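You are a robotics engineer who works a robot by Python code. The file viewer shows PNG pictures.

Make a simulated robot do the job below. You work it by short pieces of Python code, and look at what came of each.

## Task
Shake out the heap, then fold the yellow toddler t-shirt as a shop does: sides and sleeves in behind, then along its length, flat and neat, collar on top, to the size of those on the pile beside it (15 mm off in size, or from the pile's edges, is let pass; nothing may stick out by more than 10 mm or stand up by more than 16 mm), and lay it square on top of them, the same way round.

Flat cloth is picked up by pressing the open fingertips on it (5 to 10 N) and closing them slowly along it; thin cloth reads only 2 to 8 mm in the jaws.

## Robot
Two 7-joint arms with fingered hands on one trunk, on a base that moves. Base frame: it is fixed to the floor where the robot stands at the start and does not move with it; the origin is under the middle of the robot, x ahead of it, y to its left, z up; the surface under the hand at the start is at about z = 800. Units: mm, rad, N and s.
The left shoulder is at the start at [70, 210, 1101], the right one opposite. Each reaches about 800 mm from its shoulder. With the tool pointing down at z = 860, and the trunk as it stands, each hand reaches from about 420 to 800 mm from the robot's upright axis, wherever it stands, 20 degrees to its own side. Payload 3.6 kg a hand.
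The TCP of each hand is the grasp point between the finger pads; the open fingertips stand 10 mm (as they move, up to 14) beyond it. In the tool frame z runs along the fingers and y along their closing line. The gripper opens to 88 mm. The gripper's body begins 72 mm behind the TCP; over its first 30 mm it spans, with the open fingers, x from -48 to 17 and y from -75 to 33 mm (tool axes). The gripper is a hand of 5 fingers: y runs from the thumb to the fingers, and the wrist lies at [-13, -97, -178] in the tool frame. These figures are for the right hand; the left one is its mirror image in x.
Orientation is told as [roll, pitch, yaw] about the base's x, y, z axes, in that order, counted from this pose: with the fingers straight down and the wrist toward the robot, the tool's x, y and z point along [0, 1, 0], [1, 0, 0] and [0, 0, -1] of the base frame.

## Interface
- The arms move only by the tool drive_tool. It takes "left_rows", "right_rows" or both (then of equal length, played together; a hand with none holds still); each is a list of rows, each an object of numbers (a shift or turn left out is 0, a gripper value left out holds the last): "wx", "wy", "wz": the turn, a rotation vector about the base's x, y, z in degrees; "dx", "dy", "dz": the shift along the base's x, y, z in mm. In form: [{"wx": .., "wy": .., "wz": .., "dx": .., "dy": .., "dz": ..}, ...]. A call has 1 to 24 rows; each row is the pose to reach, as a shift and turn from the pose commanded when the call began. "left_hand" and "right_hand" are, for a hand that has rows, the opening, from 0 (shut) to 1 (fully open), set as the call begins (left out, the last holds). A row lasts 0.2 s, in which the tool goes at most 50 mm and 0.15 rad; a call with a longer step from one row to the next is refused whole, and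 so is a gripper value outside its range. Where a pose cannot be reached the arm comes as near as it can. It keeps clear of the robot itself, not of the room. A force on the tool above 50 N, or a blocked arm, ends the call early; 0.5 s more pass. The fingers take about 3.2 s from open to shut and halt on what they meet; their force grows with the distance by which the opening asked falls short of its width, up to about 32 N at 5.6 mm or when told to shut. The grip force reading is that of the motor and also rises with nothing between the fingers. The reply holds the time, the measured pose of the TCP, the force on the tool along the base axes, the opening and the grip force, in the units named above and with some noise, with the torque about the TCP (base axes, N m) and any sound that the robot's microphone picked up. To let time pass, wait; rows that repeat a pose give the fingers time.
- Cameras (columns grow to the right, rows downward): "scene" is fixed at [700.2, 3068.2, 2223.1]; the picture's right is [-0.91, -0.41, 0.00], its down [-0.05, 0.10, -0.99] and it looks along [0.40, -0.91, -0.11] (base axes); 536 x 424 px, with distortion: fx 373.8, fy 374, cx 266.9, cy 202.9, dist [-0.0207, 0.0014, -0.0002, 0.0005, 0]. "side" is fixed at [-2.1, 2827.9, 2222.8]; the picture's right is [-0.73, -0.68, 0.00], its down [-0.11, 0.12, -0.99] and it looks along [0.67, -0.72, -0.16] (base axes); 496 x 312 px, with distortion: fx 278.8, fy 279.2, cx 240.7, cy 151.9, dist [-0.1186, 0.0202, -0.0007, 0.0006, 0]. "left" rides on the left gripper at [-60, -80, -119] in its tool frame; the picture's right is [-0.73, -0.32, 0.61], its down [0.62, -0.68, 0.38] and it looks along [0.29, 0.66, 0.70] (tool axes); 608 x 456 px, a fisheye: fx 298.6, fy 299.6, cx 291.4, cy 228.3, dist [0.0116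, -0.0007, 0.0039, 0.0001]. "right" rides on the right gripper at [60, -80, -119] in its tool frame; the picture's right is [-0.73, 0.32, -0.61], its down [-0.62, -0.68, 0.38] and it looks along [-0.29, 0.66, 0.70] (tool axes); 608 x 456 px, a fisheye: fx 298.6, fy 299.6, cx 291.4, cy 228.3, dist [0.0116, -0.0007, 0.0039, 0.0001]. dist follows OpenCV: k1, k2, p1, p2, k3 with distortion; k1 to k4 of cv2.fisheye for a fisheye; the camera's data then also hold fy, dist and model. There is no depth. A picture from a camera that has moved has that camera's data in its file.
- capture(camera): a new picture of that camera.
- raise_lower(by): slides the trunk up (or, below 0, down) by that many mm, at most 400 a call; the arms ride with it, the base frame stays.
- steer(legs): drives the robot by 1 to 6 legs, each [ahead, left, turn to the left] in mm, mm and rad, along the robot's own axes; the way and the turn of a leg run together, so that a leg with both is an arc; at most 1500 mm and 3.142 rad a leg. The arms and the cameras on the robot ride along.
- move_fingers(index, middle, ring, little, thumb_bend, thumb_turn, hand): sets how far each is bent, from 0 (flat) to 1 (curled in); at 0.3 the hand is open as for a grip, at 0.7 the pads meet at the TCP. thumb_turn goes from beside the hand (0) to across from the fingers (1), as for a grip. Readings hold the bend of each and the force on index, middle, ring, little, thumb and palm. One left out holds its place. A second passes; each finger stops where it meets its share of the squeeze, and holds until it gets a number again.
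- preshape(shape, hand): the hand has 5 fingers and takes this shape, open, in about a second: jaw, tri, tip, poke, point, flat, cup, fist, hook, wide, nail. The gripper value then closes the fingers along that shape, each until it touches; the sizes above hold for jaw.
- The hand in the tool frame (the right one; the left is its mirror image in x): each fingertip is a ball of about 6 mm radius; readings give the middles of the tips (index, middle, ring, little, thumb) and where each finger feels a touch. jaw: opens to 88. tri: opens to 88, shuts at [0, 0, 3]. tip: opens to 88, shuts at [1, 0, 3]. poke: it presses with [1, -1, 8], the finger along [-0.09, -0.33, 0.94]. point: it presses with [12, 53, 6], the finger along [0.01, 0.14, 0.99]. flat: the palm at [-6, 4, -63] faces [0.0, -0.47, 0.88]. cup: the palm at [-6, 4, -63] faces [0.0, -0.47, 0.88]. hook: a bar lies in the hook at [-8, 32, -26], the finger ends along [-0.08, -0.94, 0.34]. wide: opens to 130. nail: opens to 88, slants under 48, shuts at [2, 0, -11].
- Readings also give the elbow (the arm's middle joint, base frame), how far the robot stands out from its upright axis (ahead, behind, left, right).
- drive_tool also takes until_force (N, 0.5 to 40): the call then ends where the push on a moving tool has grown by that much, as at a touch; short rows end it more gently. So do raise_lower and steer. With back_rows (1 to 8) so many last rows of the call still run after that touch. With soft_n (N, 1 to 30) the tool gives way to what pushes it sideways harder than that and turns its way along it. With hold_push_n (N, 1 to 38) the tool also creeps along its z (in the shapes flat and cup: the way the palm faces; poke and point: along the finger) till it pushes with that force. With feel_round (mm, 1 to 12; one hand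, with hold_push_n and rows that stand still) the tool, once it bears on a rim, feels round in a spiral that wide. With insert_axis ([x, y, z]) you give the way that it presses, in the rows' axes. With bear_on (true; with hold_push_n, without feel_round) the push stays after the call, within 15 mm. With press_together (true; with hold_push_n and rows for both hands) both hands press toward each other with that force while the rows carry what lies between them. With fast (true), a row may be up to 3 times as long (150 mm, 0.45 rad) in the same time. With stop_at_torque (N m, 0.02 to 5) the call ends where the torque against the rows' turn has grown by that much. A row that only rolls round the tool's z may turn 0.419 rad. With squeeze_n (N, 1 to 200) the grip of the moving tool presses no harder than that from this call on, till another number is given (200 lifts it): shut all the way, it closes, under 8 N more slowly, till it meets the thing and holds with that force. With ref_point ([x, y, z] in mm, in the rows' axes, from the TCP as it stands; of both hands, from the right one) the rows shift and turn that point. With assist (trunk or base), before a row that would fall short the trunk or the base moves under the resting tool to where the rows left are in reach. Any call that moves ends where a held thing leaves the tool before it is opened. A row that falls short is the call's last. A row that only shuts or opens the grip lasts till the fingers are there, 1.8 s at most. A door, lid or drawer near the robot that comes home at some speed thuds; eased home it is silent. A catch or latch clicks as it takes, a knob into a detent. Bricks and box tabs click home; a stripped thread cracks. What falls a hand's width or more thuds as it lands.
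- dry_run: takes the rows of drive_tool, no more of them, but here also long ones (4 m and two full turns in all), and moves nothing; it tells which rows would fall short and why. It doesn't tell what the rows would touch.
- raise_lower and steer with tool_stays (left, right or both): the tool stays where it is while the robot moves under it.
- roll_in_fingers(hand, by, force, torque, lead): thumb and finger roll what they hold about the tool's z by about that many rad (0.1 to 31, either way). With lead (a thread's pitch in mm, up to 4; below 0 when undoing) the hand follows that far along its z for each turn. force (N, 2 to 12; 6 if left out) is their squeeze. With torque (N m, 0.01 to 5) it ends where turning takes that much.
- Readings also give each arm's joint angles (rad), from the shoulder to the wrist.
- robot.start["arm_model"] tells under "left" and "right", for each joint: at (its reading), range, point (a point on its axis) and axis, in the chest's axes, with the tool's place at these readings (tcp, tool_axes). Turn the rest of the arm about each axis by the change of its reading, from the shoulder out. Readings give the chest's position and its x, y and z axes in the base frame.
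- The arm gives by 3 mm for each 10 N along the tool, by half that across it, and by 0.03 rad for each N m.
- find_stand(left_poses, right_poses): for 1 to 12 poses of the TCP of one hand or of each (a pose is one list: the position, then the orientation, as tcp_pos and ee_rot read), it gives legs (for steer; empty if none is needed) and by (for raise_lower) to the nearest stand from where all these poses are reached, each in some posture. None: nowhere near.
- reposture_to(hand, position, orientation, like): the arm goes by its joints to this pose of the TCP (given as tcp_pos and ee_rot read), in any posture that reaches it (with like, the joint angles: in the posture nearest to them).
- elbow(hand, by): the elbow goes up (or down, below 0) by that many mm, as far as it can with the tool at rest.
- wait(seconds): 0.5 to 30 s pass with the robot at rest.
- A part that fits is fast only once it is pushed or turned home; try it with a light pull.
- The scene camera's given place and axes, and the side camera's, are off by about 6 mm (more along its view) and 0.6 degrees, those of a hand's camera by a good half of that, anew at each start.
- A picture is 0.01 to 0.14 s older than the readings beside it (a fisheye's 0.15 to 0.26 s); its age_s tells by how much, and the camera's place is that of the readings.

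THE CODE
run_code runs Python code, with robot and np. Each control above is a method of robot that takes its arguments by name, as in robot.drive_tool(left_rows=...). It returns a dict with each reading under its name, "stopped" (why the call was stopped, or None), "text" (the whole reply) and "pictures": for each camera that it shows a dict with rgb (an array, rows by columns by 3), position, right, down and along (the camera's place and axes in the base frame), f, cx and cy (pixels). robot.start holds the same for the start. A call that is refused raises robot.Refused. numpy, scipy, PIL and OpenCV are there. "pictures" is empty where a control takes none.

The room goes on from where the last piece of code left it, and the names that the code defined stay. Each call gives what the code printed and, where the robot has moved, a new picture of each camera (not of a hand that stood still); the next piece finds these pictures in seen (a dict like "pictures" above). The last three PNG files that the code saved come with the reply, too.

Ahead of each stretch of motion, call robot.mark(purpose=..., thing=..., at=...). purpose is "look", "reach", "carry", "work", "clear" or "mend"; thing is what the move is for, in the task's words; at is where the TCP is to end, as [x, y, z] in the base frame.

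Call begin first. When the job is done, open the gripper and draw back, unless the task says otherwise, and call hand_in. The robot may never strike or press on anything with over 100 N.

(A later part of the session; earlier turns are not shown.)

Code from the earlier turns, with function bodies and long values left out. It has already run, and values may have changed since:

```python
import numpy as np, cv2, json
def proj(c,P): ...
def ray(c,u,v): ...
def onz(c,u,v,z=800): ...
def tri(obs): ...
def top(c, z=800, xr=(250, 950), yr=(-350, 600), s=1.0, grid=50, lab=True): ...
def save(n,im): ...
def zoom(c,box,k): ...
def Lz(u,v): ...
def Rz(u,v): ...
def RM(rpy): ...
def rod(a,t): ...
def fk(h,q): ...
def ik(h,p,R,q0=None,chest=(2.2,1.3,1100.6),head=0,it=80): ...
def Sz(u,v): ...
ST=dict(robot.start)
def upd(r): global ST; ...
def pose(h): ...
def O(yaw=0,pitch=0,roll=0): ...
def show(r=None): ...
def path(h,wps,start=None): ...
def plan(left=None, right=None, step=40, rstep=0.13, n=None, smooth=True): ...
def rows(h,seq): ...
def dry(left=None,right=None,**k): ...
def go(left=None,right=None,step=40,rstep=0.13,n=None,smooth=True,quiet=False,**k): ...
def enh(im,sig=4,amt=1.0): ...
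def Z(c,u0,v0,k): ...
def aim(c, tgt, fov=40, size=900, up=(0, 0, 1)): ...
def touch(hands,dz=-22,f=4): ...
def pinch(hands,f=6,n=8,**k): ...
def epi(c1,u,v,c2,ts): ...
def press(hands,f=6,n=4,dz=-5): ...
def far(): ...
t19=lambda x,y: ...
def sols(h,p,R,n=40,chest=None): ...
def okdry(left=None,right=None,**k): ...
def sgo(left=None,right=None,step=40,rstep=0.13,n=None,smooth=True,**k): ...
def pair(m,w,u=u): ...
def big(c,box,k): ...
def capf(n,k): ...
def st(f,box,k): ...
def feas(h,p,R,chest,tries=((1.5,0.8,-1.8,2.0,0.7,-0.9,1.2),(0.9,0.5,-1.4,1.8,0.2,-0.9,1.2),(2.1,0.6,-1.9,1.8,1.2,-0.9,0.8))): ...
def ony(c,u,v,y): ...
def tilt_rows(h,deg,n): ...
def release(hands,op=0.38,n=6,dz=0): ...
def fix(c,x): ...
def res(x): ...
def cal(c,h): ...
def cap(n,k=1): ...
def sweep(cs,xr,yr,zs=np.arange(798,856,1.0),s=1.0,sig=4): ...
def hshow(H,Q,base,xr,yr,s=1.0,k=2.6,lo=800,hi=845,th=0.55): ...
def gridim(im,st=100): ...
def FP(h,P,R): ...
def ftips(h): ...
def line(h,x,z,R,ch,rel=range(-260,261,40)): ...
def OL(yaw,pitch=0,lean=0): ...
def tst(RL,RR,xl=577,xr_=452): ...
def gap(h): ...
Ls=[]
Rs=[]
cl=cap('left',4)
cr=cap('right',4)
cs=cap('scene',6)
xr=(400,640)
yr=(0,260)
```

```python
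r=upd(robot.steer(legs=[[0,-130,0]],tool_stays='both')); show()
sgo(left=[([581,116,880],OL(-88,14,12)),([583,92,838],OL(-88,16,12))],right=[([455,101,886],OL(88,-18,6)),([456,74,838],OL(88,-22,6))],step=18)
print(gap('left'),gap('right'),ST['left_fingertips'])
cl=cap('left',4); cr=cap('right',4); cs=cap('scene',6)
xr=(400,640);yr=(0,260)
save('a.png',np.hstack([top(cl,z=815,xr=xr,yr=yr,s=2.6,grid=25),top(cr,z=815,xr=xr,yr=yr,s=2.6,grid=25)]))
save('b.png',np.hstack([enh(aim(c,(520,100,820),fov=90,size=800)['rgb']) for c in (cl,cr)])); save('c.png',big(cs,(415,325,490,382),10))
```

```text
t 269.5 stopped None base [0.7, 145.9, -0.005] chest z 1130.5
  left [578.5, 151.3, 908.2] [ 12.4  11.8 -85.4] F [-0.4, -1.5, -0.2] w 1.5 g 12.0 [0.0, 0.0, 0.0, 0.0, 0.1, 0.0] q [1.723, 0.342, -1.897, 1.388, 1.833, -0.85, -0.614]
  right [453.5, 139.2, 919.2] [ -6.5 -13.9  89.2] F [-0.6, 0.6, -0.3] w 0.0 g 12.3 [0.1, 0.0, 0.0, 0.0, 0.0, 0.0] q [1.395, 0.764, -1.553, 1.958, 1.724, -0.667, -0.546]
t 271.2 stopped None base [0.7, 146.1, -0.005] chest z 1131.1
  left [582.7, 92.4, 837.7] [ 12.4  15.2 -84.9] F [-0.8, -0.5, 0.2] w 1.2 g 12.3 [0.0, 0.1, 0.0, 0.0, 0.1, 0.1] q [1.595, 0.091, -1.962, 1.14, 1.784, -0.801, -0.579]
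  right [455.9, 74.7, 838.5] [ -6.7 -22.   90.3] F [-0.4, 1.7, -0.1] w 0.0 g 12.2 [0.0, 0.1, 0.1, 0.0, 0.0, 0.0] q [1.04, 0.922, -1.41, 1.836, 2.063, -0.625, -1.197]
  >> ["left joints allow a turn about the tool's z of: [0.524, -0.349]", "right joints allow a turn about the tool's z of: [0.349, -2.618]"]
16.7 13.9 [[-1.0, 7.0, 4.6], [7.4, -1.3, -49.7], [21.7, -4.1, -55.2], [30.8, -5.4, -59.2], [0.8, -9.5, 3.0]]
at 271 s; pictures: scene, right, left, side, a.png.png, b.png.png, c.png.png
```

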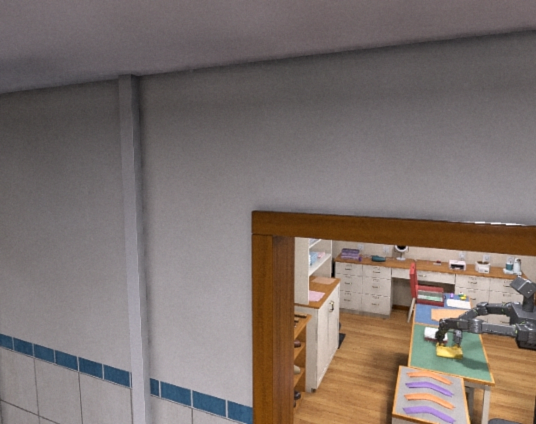

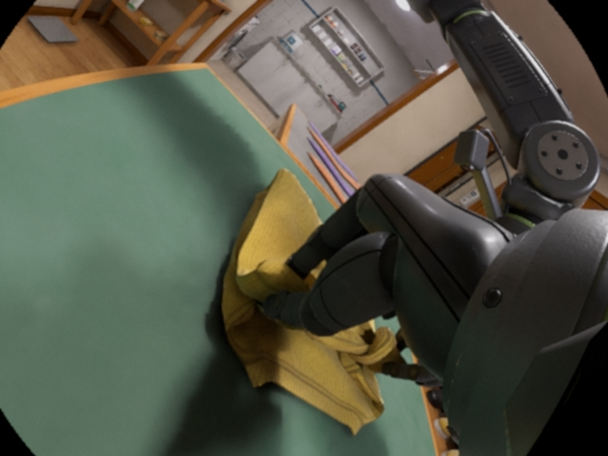

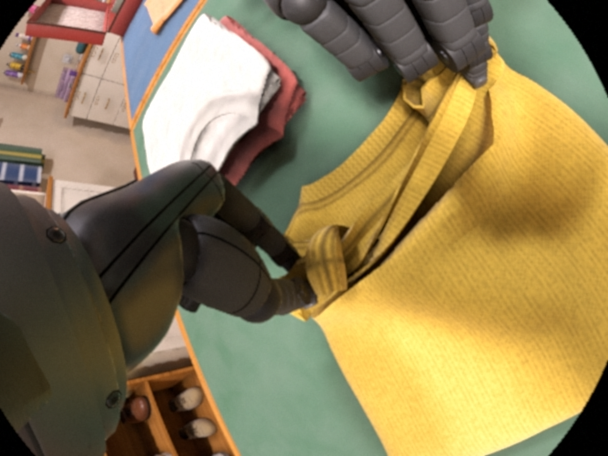

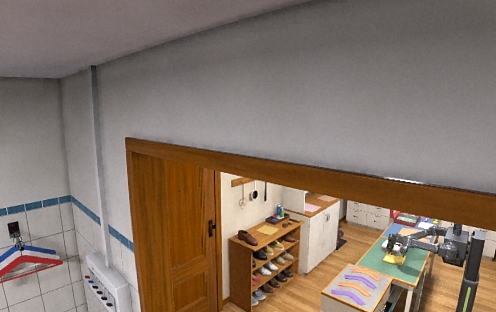

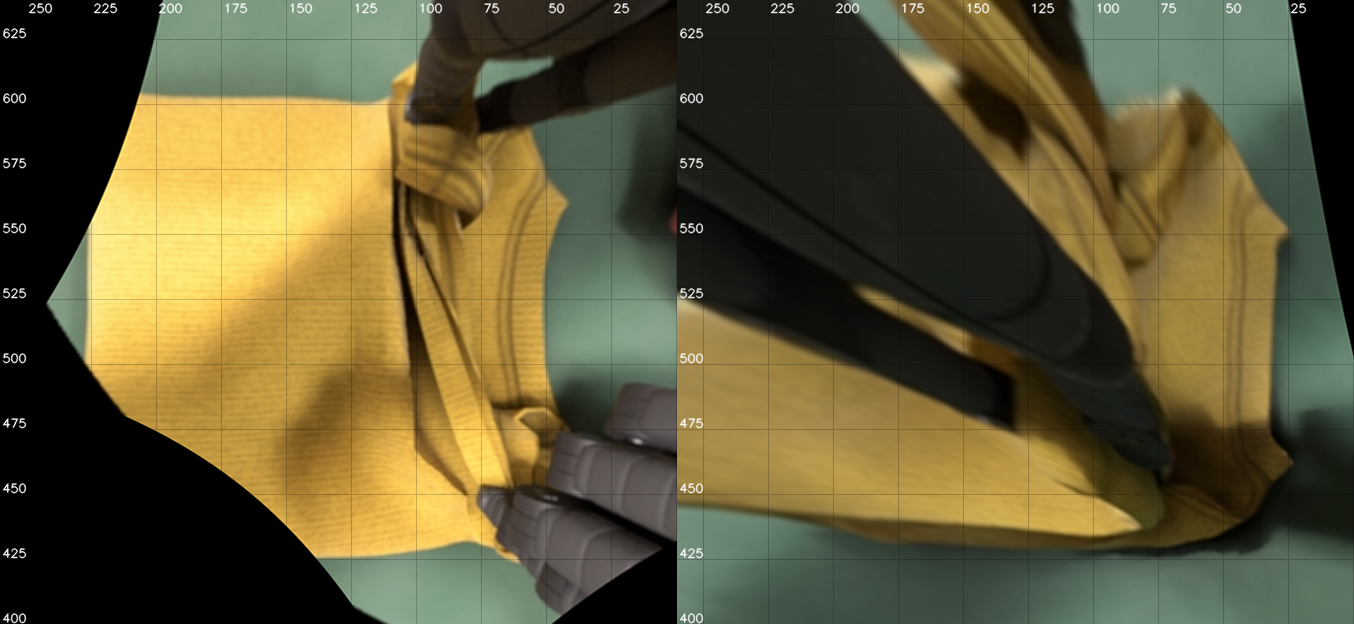

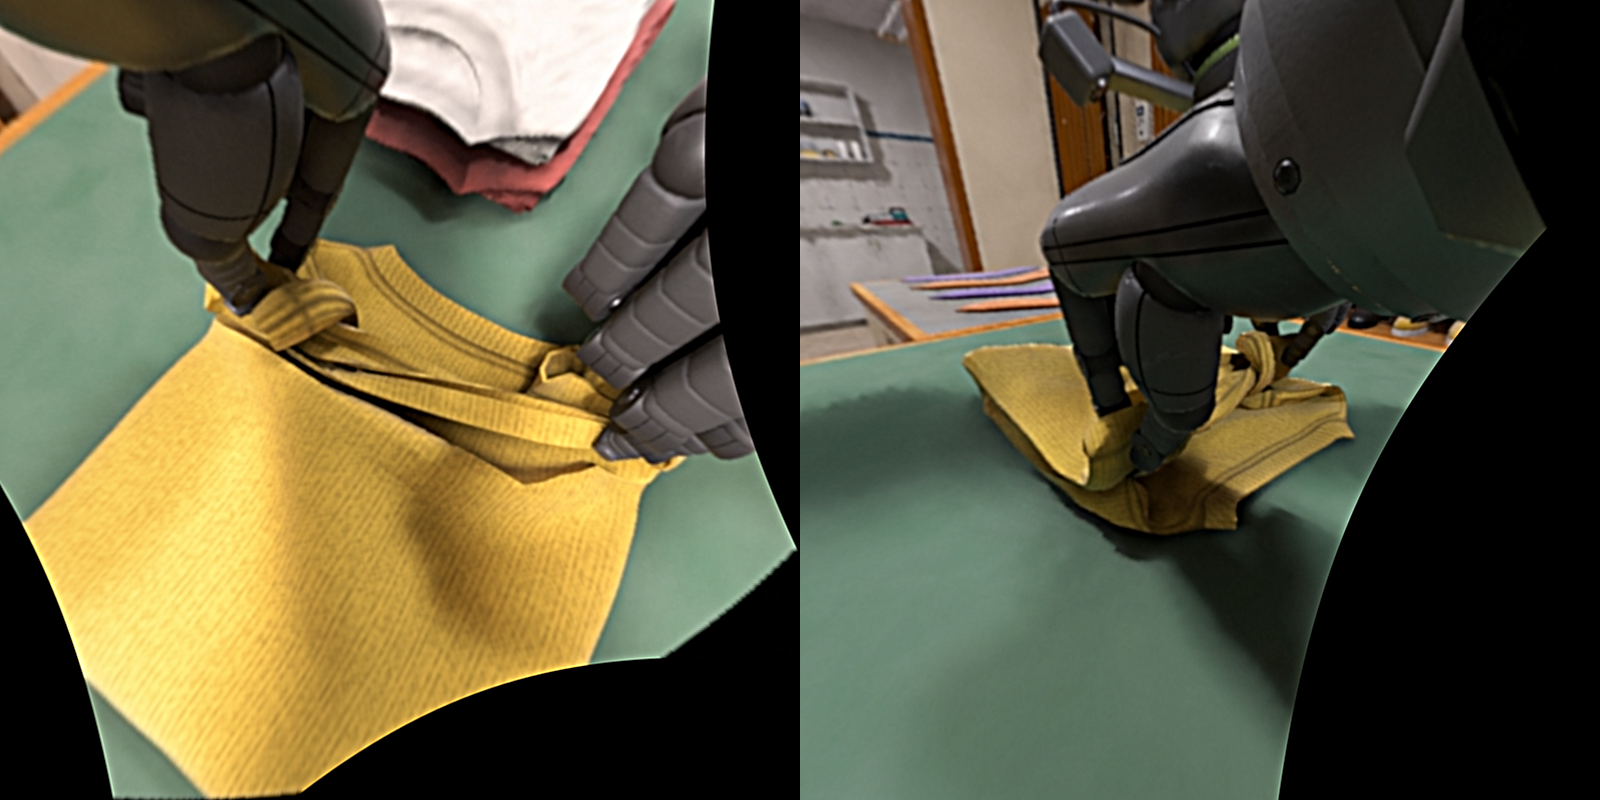

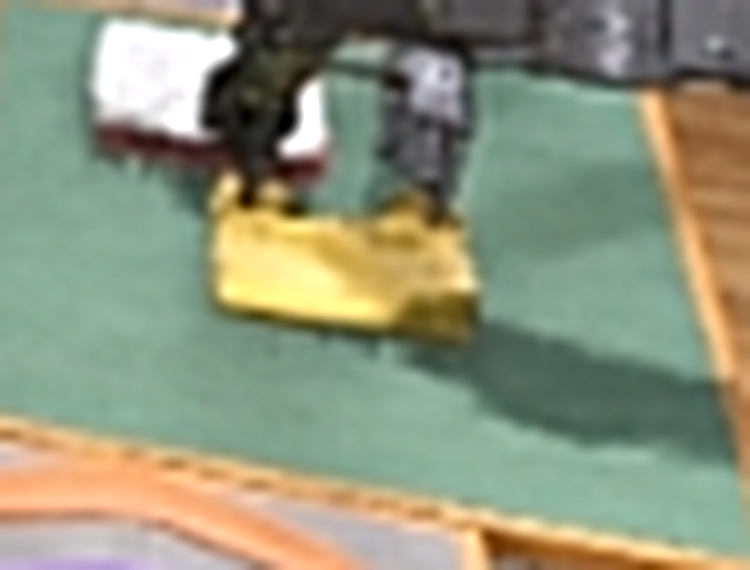

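```python
robot.mark(purpose='clear',thing='hem of the yellow t-shirt',at=[583,85,865])
RLa=OL(-88,12,12); RRa=OL(88,-18,6)
sgo(left=[([583,89,832],RLa)],right=[([456,72,832],RRa)],n=2,quiet=True)
sgo(left=[([583,80,833],RLa)],right=[([456,63,833],RRa)],n=5,left_hand=0.36,right_hand=0.36,quiet=True)
sgo(left=[([583,78,868],OL(-88,6,12))],right=[([456,61,868],OL(88,-12,6))],step=14)
cl=cap('left',4); cr=cap('right',4); cs=cap('scene',6)
save('a.png',np.hstack([top(cl,z=820,xr=xr,yr=yr,s=2.6,grid=25),top(cr,z=820,xr=xr,yr=yr,s=2.6,grid=25)]))
save('b.png',np.hstack([enh(aim(c,(520,85,820),fov=75,size=800)['rgb']) for c in (cl,cr)]))
```

```text
t 275.0 stopped None base [0.7, 146.1, -0.005] chest z 1130.7
  left [583.0, 78.1, 867.8] [ 12.3   5.4 -86.5] F [-0.3, -0.4, 0.2] w 33.5 g 0.1 [0.0, 0.1, 0.0, 0.1, 0.1, 0.0] q [1.578, 0.18, -1.847, 1.215, 1.813, -0.74, -0.642]
  right [456.0, 60.0, 867.6] [ -6.4 -12.1  89. ] F [-1.0, 1.1, -0.6] w 32.5 g 0.1 [0.0, 0.0, 0.0, 0.1, 0.1, 0.0] q [1.255, 0.948, -1.527, 1.929, 1.854, -0.695, -0.871]
  >> ["left joints allow a turn about the tool's z of: [0.698, -0.175]", "right joints allow a turn about the tool's z of: [0.349, -2.618]"]
at 275 s; pictures: scene, right, left, side, a.png.png, b.png.png
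```

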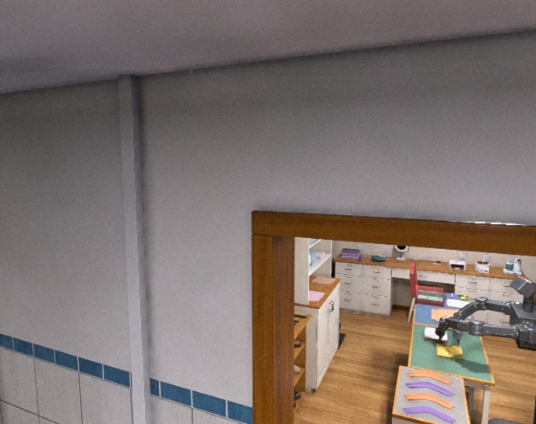

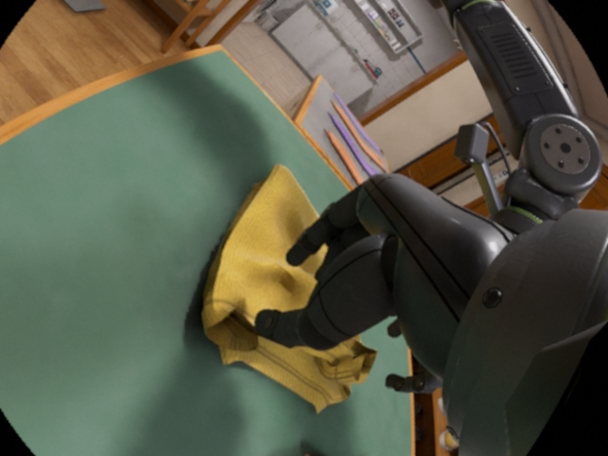

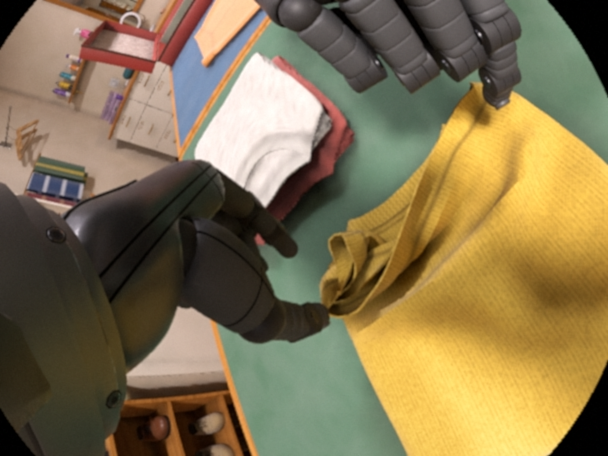

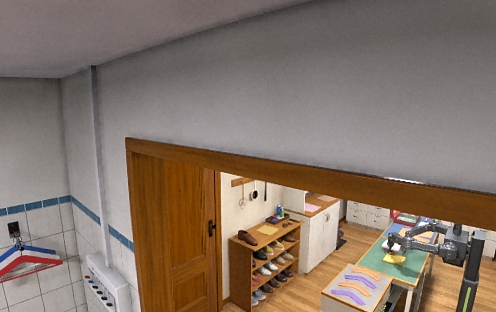

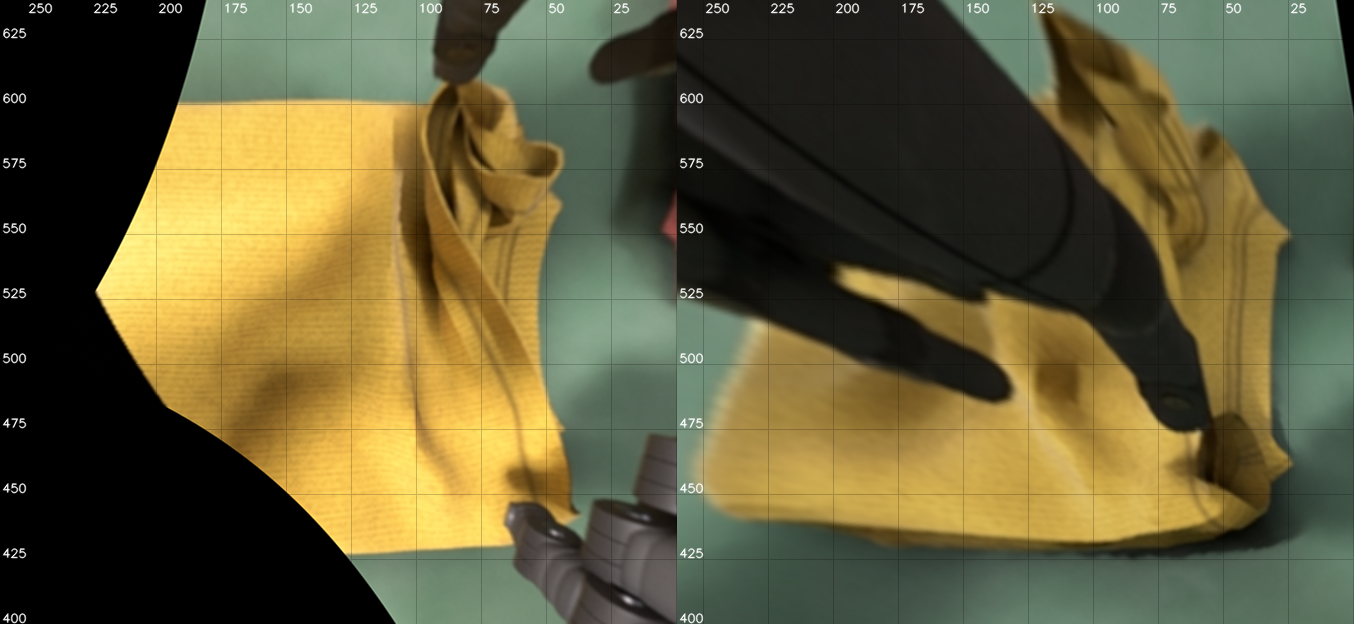

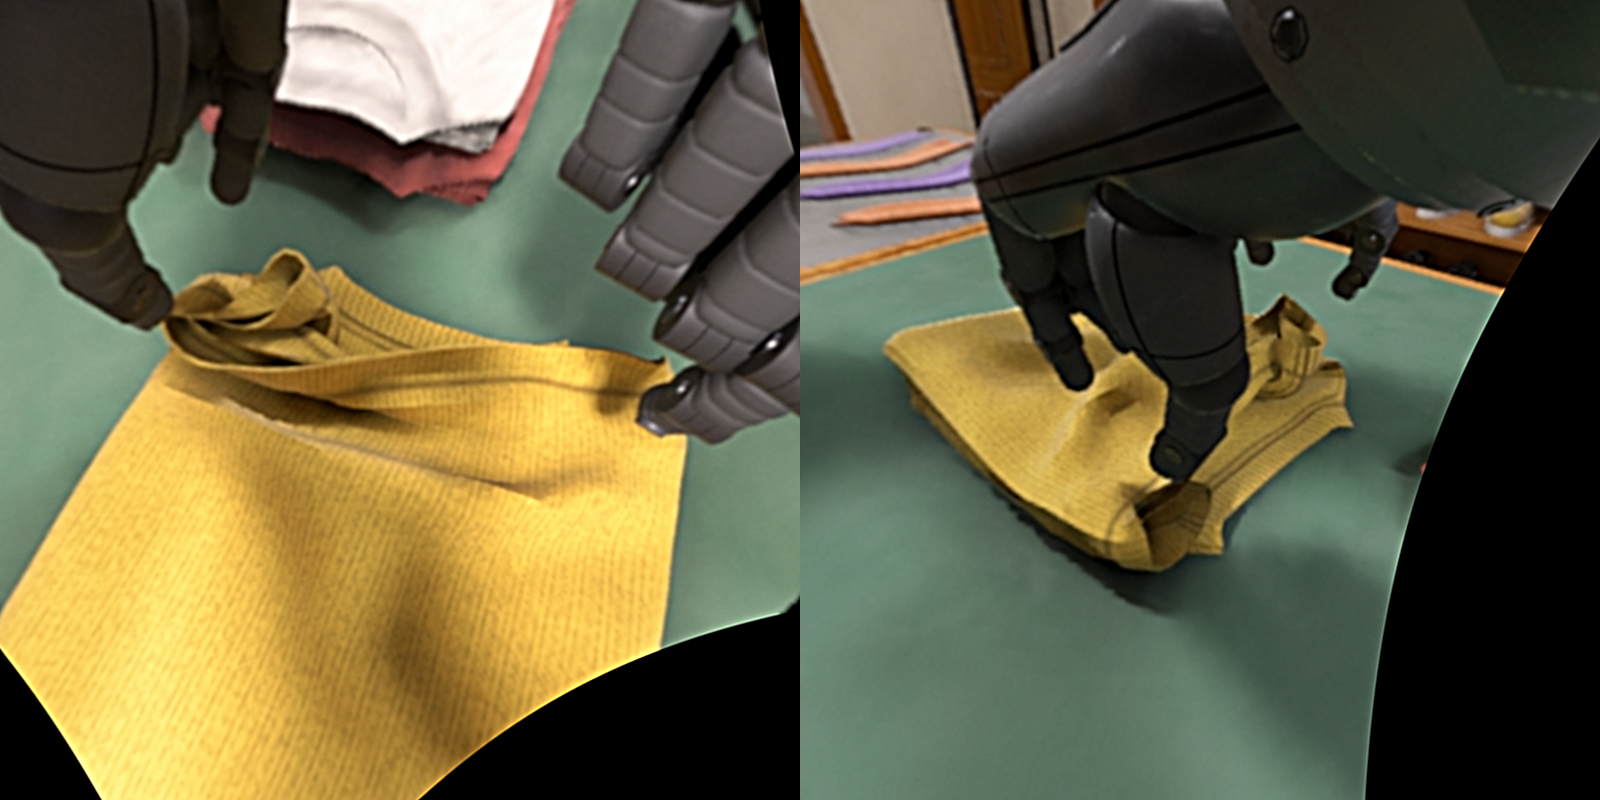

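```python
robot.mark(purpose='reach',thing='hem of the yellow t-shirt',at=[560,205,795])
sgo(left=[([572,150,885],OL(-84,-6,6))],right=[([452,45,885],OL(86,-12,3))],step=35,quiet=True)
c1=cap('left',4); c1r=cap('right',4)
upd(robot.preshape(shape='flat',hand='left')); upd(robot.preshape(shape='flat',hand='right'))
Rl=O(-82,-16); Rr=O(86,-22)
sgo(left=[FP('left',[582,135,862],Rl)],right=[FP('right',[456,120,880],Rr)],step=30)
print(ftips('left'),ftips('right'))
cl=cap('left',4); cr=cap('right',4)
H,Q=sweep([c1,cl],(410,630),(20,250),zs=np.arange(798,862,1.0),sig=4)
save('a.png',np.hstack([top(c1,z=822,xr=(410,630),yr=(20,250),s=3),hshow(H,Q,None,(410,630),(20,250),k=3,th=0.4)]))
save('b.png',np.hstack([enh(aim(c,(530,100,820),fov=75,size=800)['rgb']) for c in (cl,c1r)]))
```

```text
t 279.5 stopped None base [0.7, 146.1, -0.005] chest z 1130.8
  left [562.0, 212.8, 825.0] [ -0.1 -15.9 -82. ] F [-0.3, -0.1, 0.0] w 0.0 g 0.1 [0.0, 0.0, 0.0, 0.0, 0.1, 0.1] q [1.22, 0.642, -1.52, 1.325, 2.192, -0.775, -1.183]
  right [442.7, 45.0, 835.2] [ -0.3 -22.   86. ] F [-0.8, 1.0, 0.6] w 0.0 g 0.0 [0.1, 0.1, 0.1, 0.0, 0.0, 0.1] q [1.016, 0.998, -1.398, 1.838, 2.159, -0.682, -1.211]
  >> ["left joints allow a turn about the tool's z of: [0.873, -0.524]", "right joints allow a turn about the tool's z of: [0.349, -2.443]"]
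[[562. 140. 867.]
 [582. 134. 864.]
 [599. 143. 867.]
 [615. 166. 873.]
 [534. 174. 875.]] [[438. 111. 880.]
 [457. 121. 884.]
 [475. 111. 885.]
 [492.  90. 888.]
 [410.  76. 888.]]
at 280 s; pictures: scene, right, left, side, a.png.png, b.png.png
```

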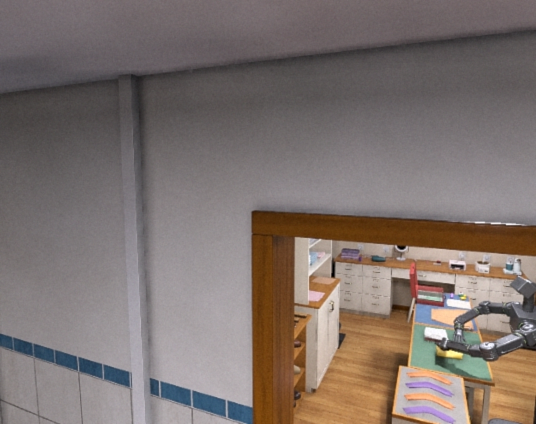

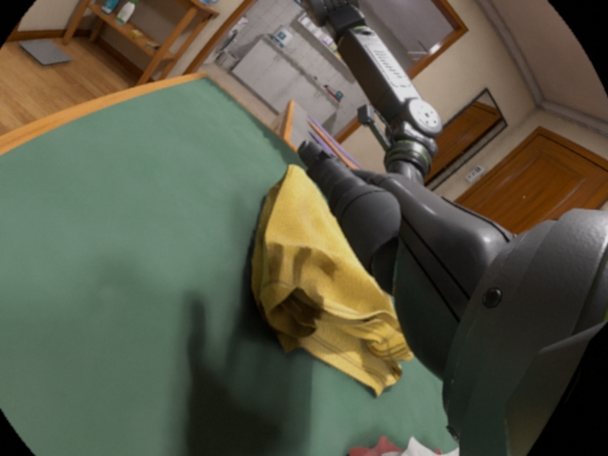

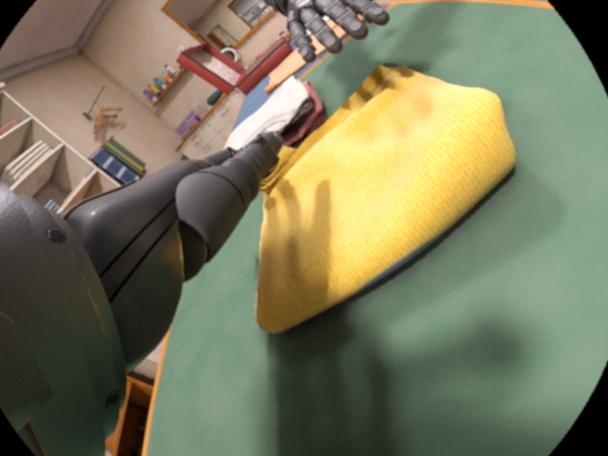

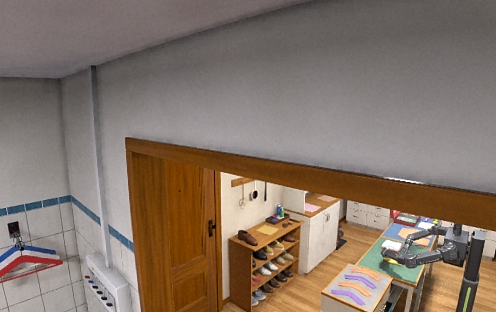

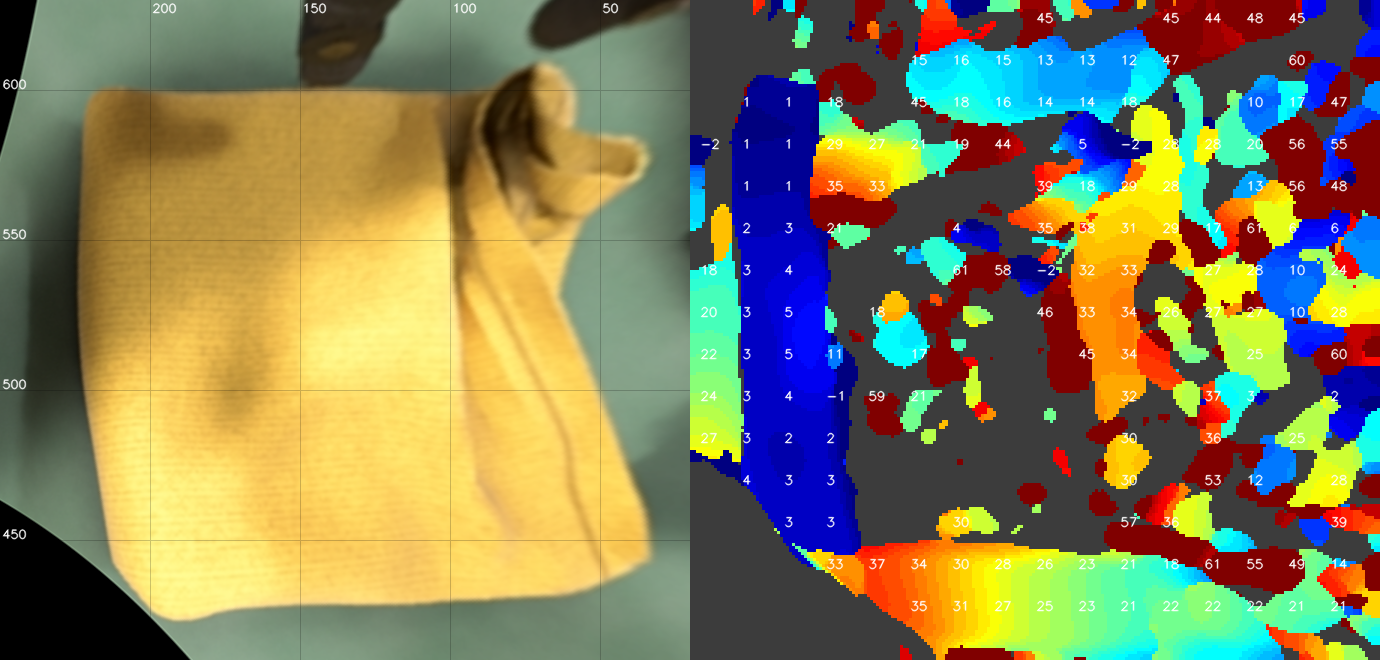

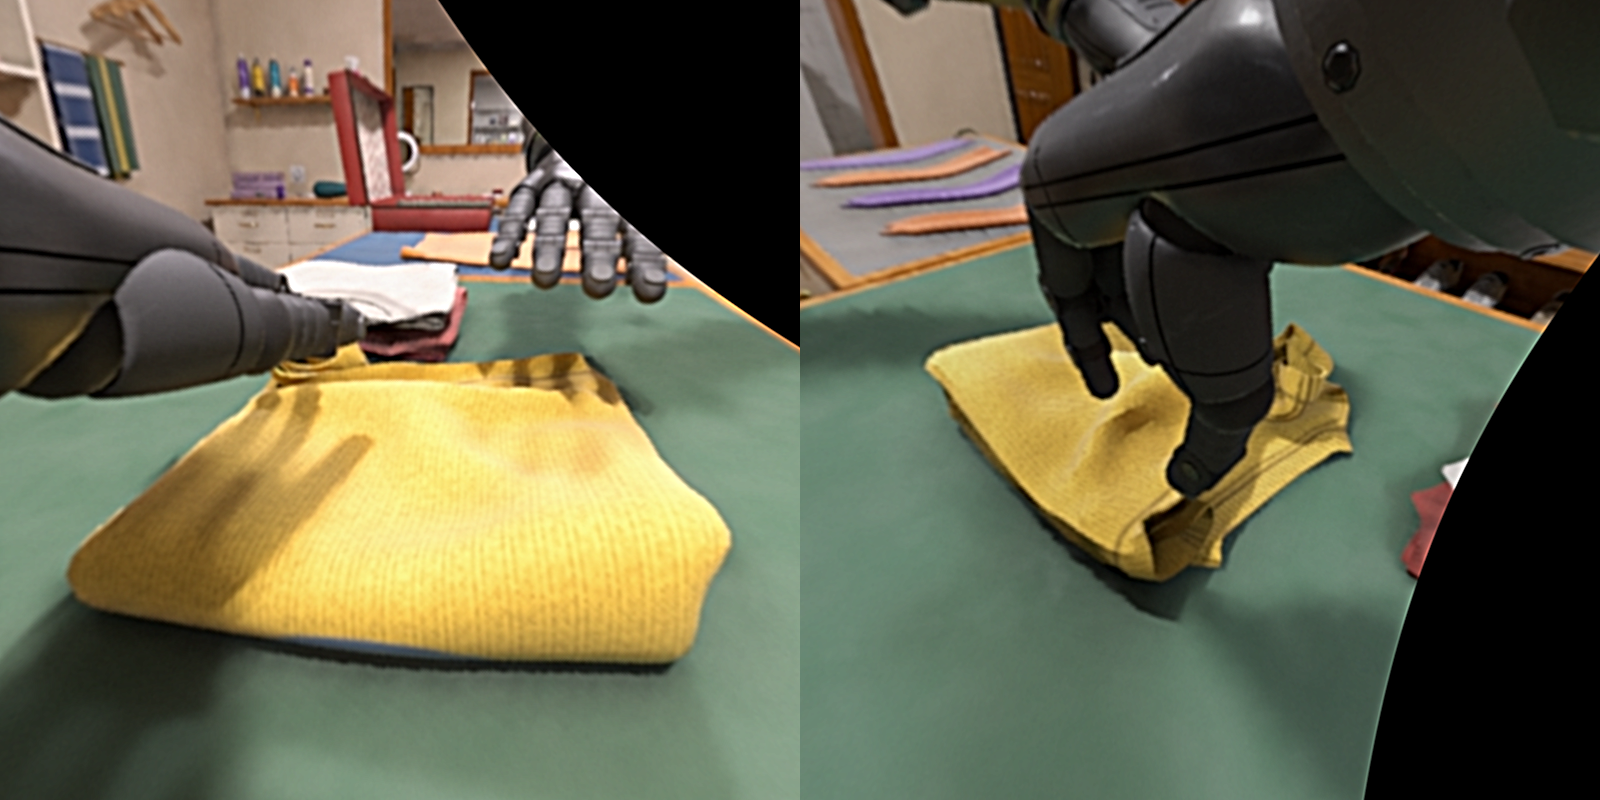

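```python
robot.mark(purpose='work',thing='far hem corner of the yellow t-shirt',at=[562,125,790])
sgo(left=[FP('left',[580,122,836],Rl),FP('left',[580,85,834],Rl),FP('left',[580,58,829],Rl)],step=10)
print(ftips('left'))
cr=cap('right',4); cl=cap('left',3)
save('b.png',np.hstack([enh(aim(cl,(540,80,820),fov=60,size=800)['rgb']),enh(aim(cr,(560,70,820),fov=45,size=800)['rgb'])]))
```

```text
t 282.1 stopped None base [0.7, 146.1, -0.005] chest z 1130.5
  left [560.7, 135.2, 792.2] [ -0.2 -15.9 -82. ] F [-0.3, 0.3, -0.3] w 0.0 g 0.1 [0.1, 0.0, 0.0, 0.0, 0.0, 0.0] q [1.204, 0.443, -1.595, 1.22, 2.169, -0.653, -1.14]
  right [442.6, 44.8, 835.3] [ -0.3 -22.   86. ] F [-0.6, 1.3, 0.3] w 0.0 g 0.0 [0.1, 0.0, 0.1, 0.0, 0.0, 0.0] q [1.018, 0.998, -1.4, 1.84, 2.157, -0.682, -1.208]
  >> ["left joints allow a turn about the tool's z of: [0.873, -0.349]"]
[[561.  62. 834.]
 [581.  56. 831.]
 [598.  66. 834.]
 [614.  88. 840.]
 [532.  96. 843.]]
at 282 s; pictures: scene, left, side, b.png.png
```

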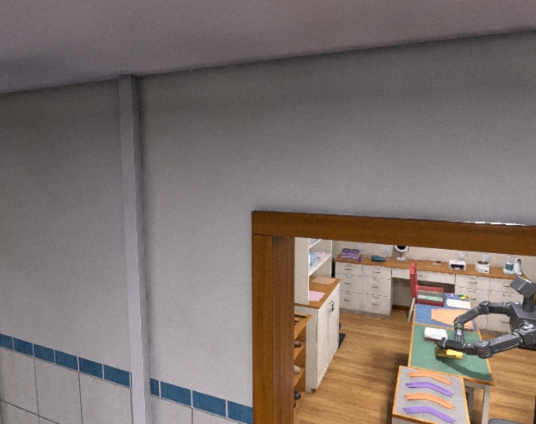

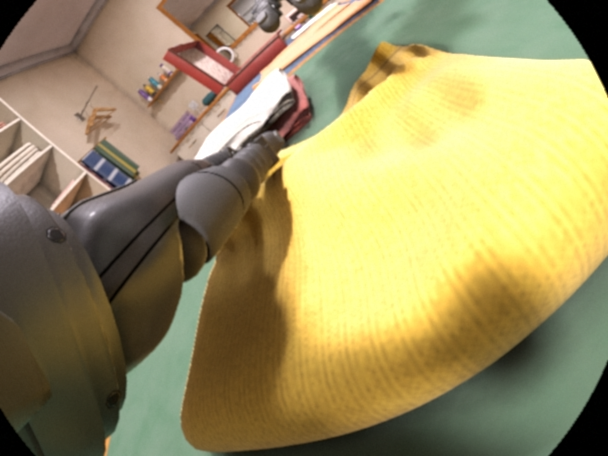

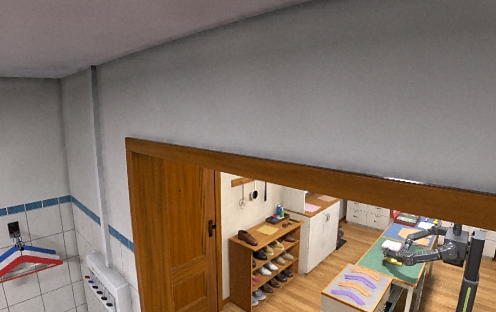

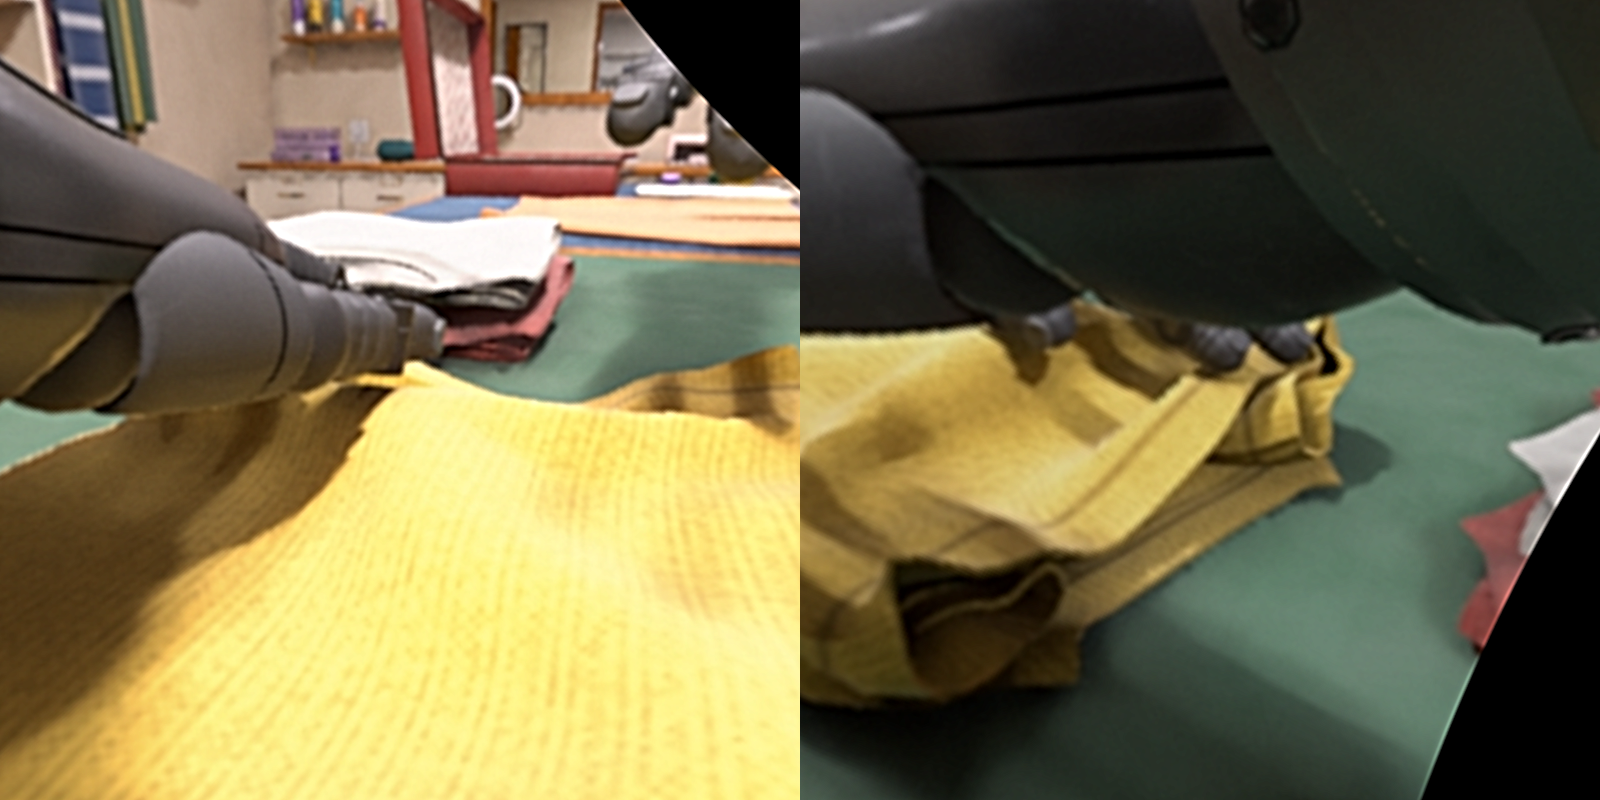

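```python
Rl=O(-82,-20)
sgo(left=[FP('left',[580,40,822],Rl)],step=8,quiet=True)
c2=cap('right',3)
robot.mark(purpose='work',thing='press the yellow t-shirt flat',at=[443,25,764])
sgo(right=[FP('right',[455,100,846],Rr),FP('right',[455,98,820],Rr)],step=16,quiet=True)
pl_,_=pose('left'); pr_,_=pose('right')
r=go(left=[(pl_+[0,0,-18],Rl)],right=[(pr_+[0,0,-16],Rr)],step=5,until_force=8)
print(ftips('left'),ftips('right'))
save('b.png',enh(aim(c2,(560,70,820),fov=45,size=800)['rgb']))
```

```text
t 286.2 stopped None base [0.7, 146.1, -0.005] chest z 1130.5
  left [561.0, 114.3, 763.4] [  0.2 -20.3 -82.2] F [-0.5, 0.4, 2.8] w 0.0 g 0.2 [0.1, 0.0, 0.1, 0.0, 0.0, 0.1] q [1.077, 0.368, -1.487, 1.096, 2.21, -0.658, -1.307]
  right [440.7, 24.5, 761.8] [  0.  -22.8  86. ] F [-1.4, 1.0, 6.2] w 0.0 g 0.1 [0.0, 0.0, 0.0, 0.0, 0.0, 0.0] q [0.841, 0.946, -1.36, 1.653, 2.267, -0.707, -1.496]
  >> ["left joints allow a turn about the tool's z of: [0.698, -0.698]", "right joints allow a turn about the tool's z of: [0.524, -2.443]"]
[[560.  45. 812.]
 [580.  38. 810.]
 [597.  48. 811.]
 [613.  71. 816.]
 [532.  80. 816.]] [[435.  91. 812.]
 [454. 100. 815.]
 [472.  90. 814.]
 [490.  68. 817.]
 [409.  55. 816.]]
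at 286 s; pictures: scene, right, left, side, b.png.png
```

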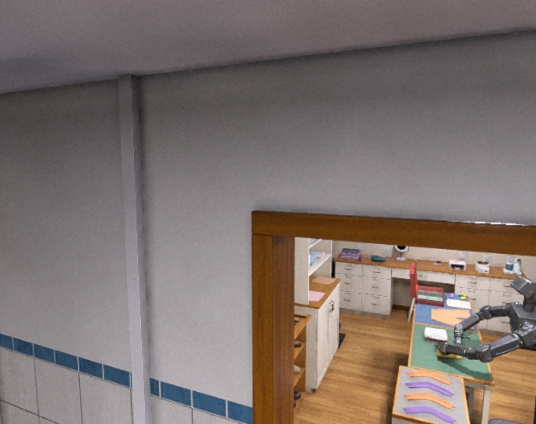

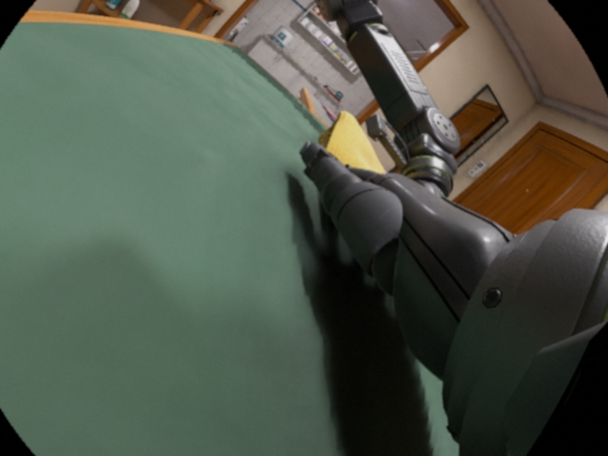

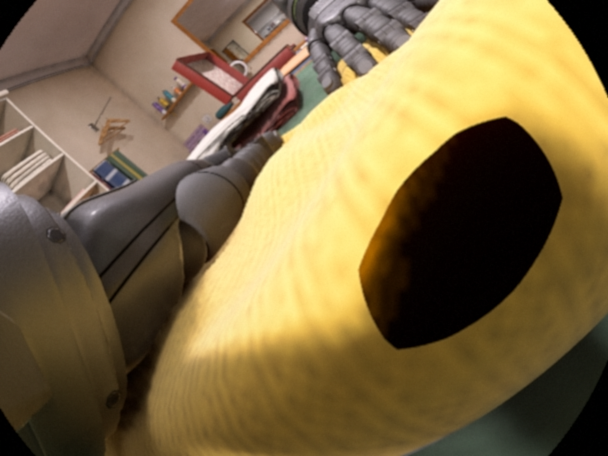

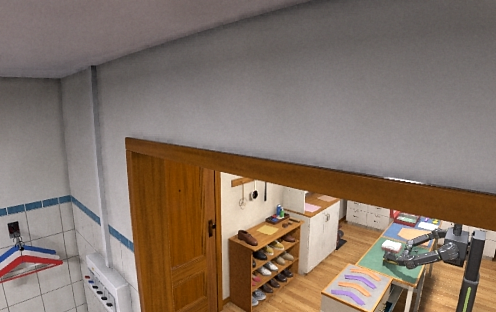

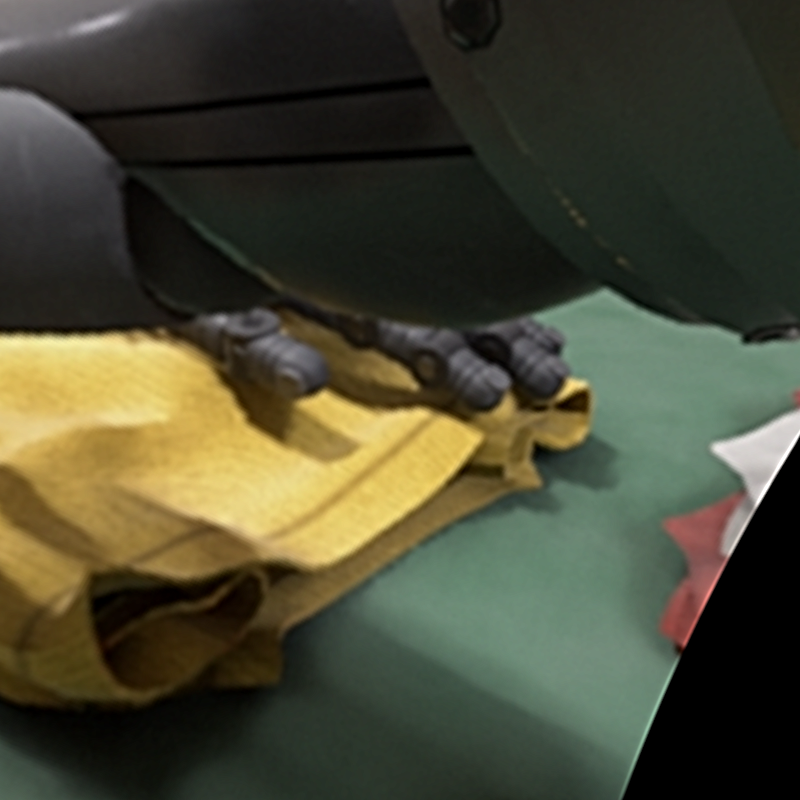

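```python
pl_,_=pose('left'); pr_,_=pose('right')
go(left=[(pl_+[0,0,-4],Rl)],right=[(pr_+[0,0,-2],Rr)],n=2,until_force=8,quiet=True)
robot.mark(purpose='reach',thing='fold end of the yellow t-shirt',at=[560,190,860])
sgo(left=[(pl_+[0,0,40],Rl),([560,160,875],O(-82,-12))],right=[(pr_+[0,0,40],Rr),([442,55,875],O(86,-14))],step=30)
cl=cap('left',4); cr=cap('right',4); cs=cap('scene',6)
xr=(400,640);yr=(0,260)
save('a.png',np.hstack([top(cl,z=812,xr=xr,yr=yr,s=2.6,grid=25),top(cr,z=812,xr=xr,yr=yr,s=2.6,grid=25)]))
save('b.png',np.hstack([enh(aim(c,(520,90,815),fov=75,size=800)['rgb']) for c in (cl,cr)]))
```

```text
t 290.8 stopped None base [0.7, 146.1, -0.005] chest z 1130.5
  left [560.5, 159.3, 871.5] [  0.  -11.1 -81.9] F [-0.3, -0.3, -0.6] w 0.0 g 0.0 [0.1, 0.0, 0.1, 0.0, 0.1, 0.0] q [1.428, 0.539, -1.672, 1.393, 2.112, -0.723, -0.901]
  right [442.4, 53.8, 869.5] [  0.3 -12.5  85.7] F [-0.6, 0.5, 0.1] w 80.5 g 0.1 [0.1, 0.0, 0.1, 0.1, 0.0, 0.0] q [1.241, 0.969, -1.506, 1.929, 1.925, -0.747, -0.829]
  >> ["left joints allow a turn about the tool's z of: [0.873, -0.349]", "right joints allow a turn about the tool's z of: [0.349, -2.443]"]
at 291 s; pictures: scene, right, left, side, a.png.png, b.png.png
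```

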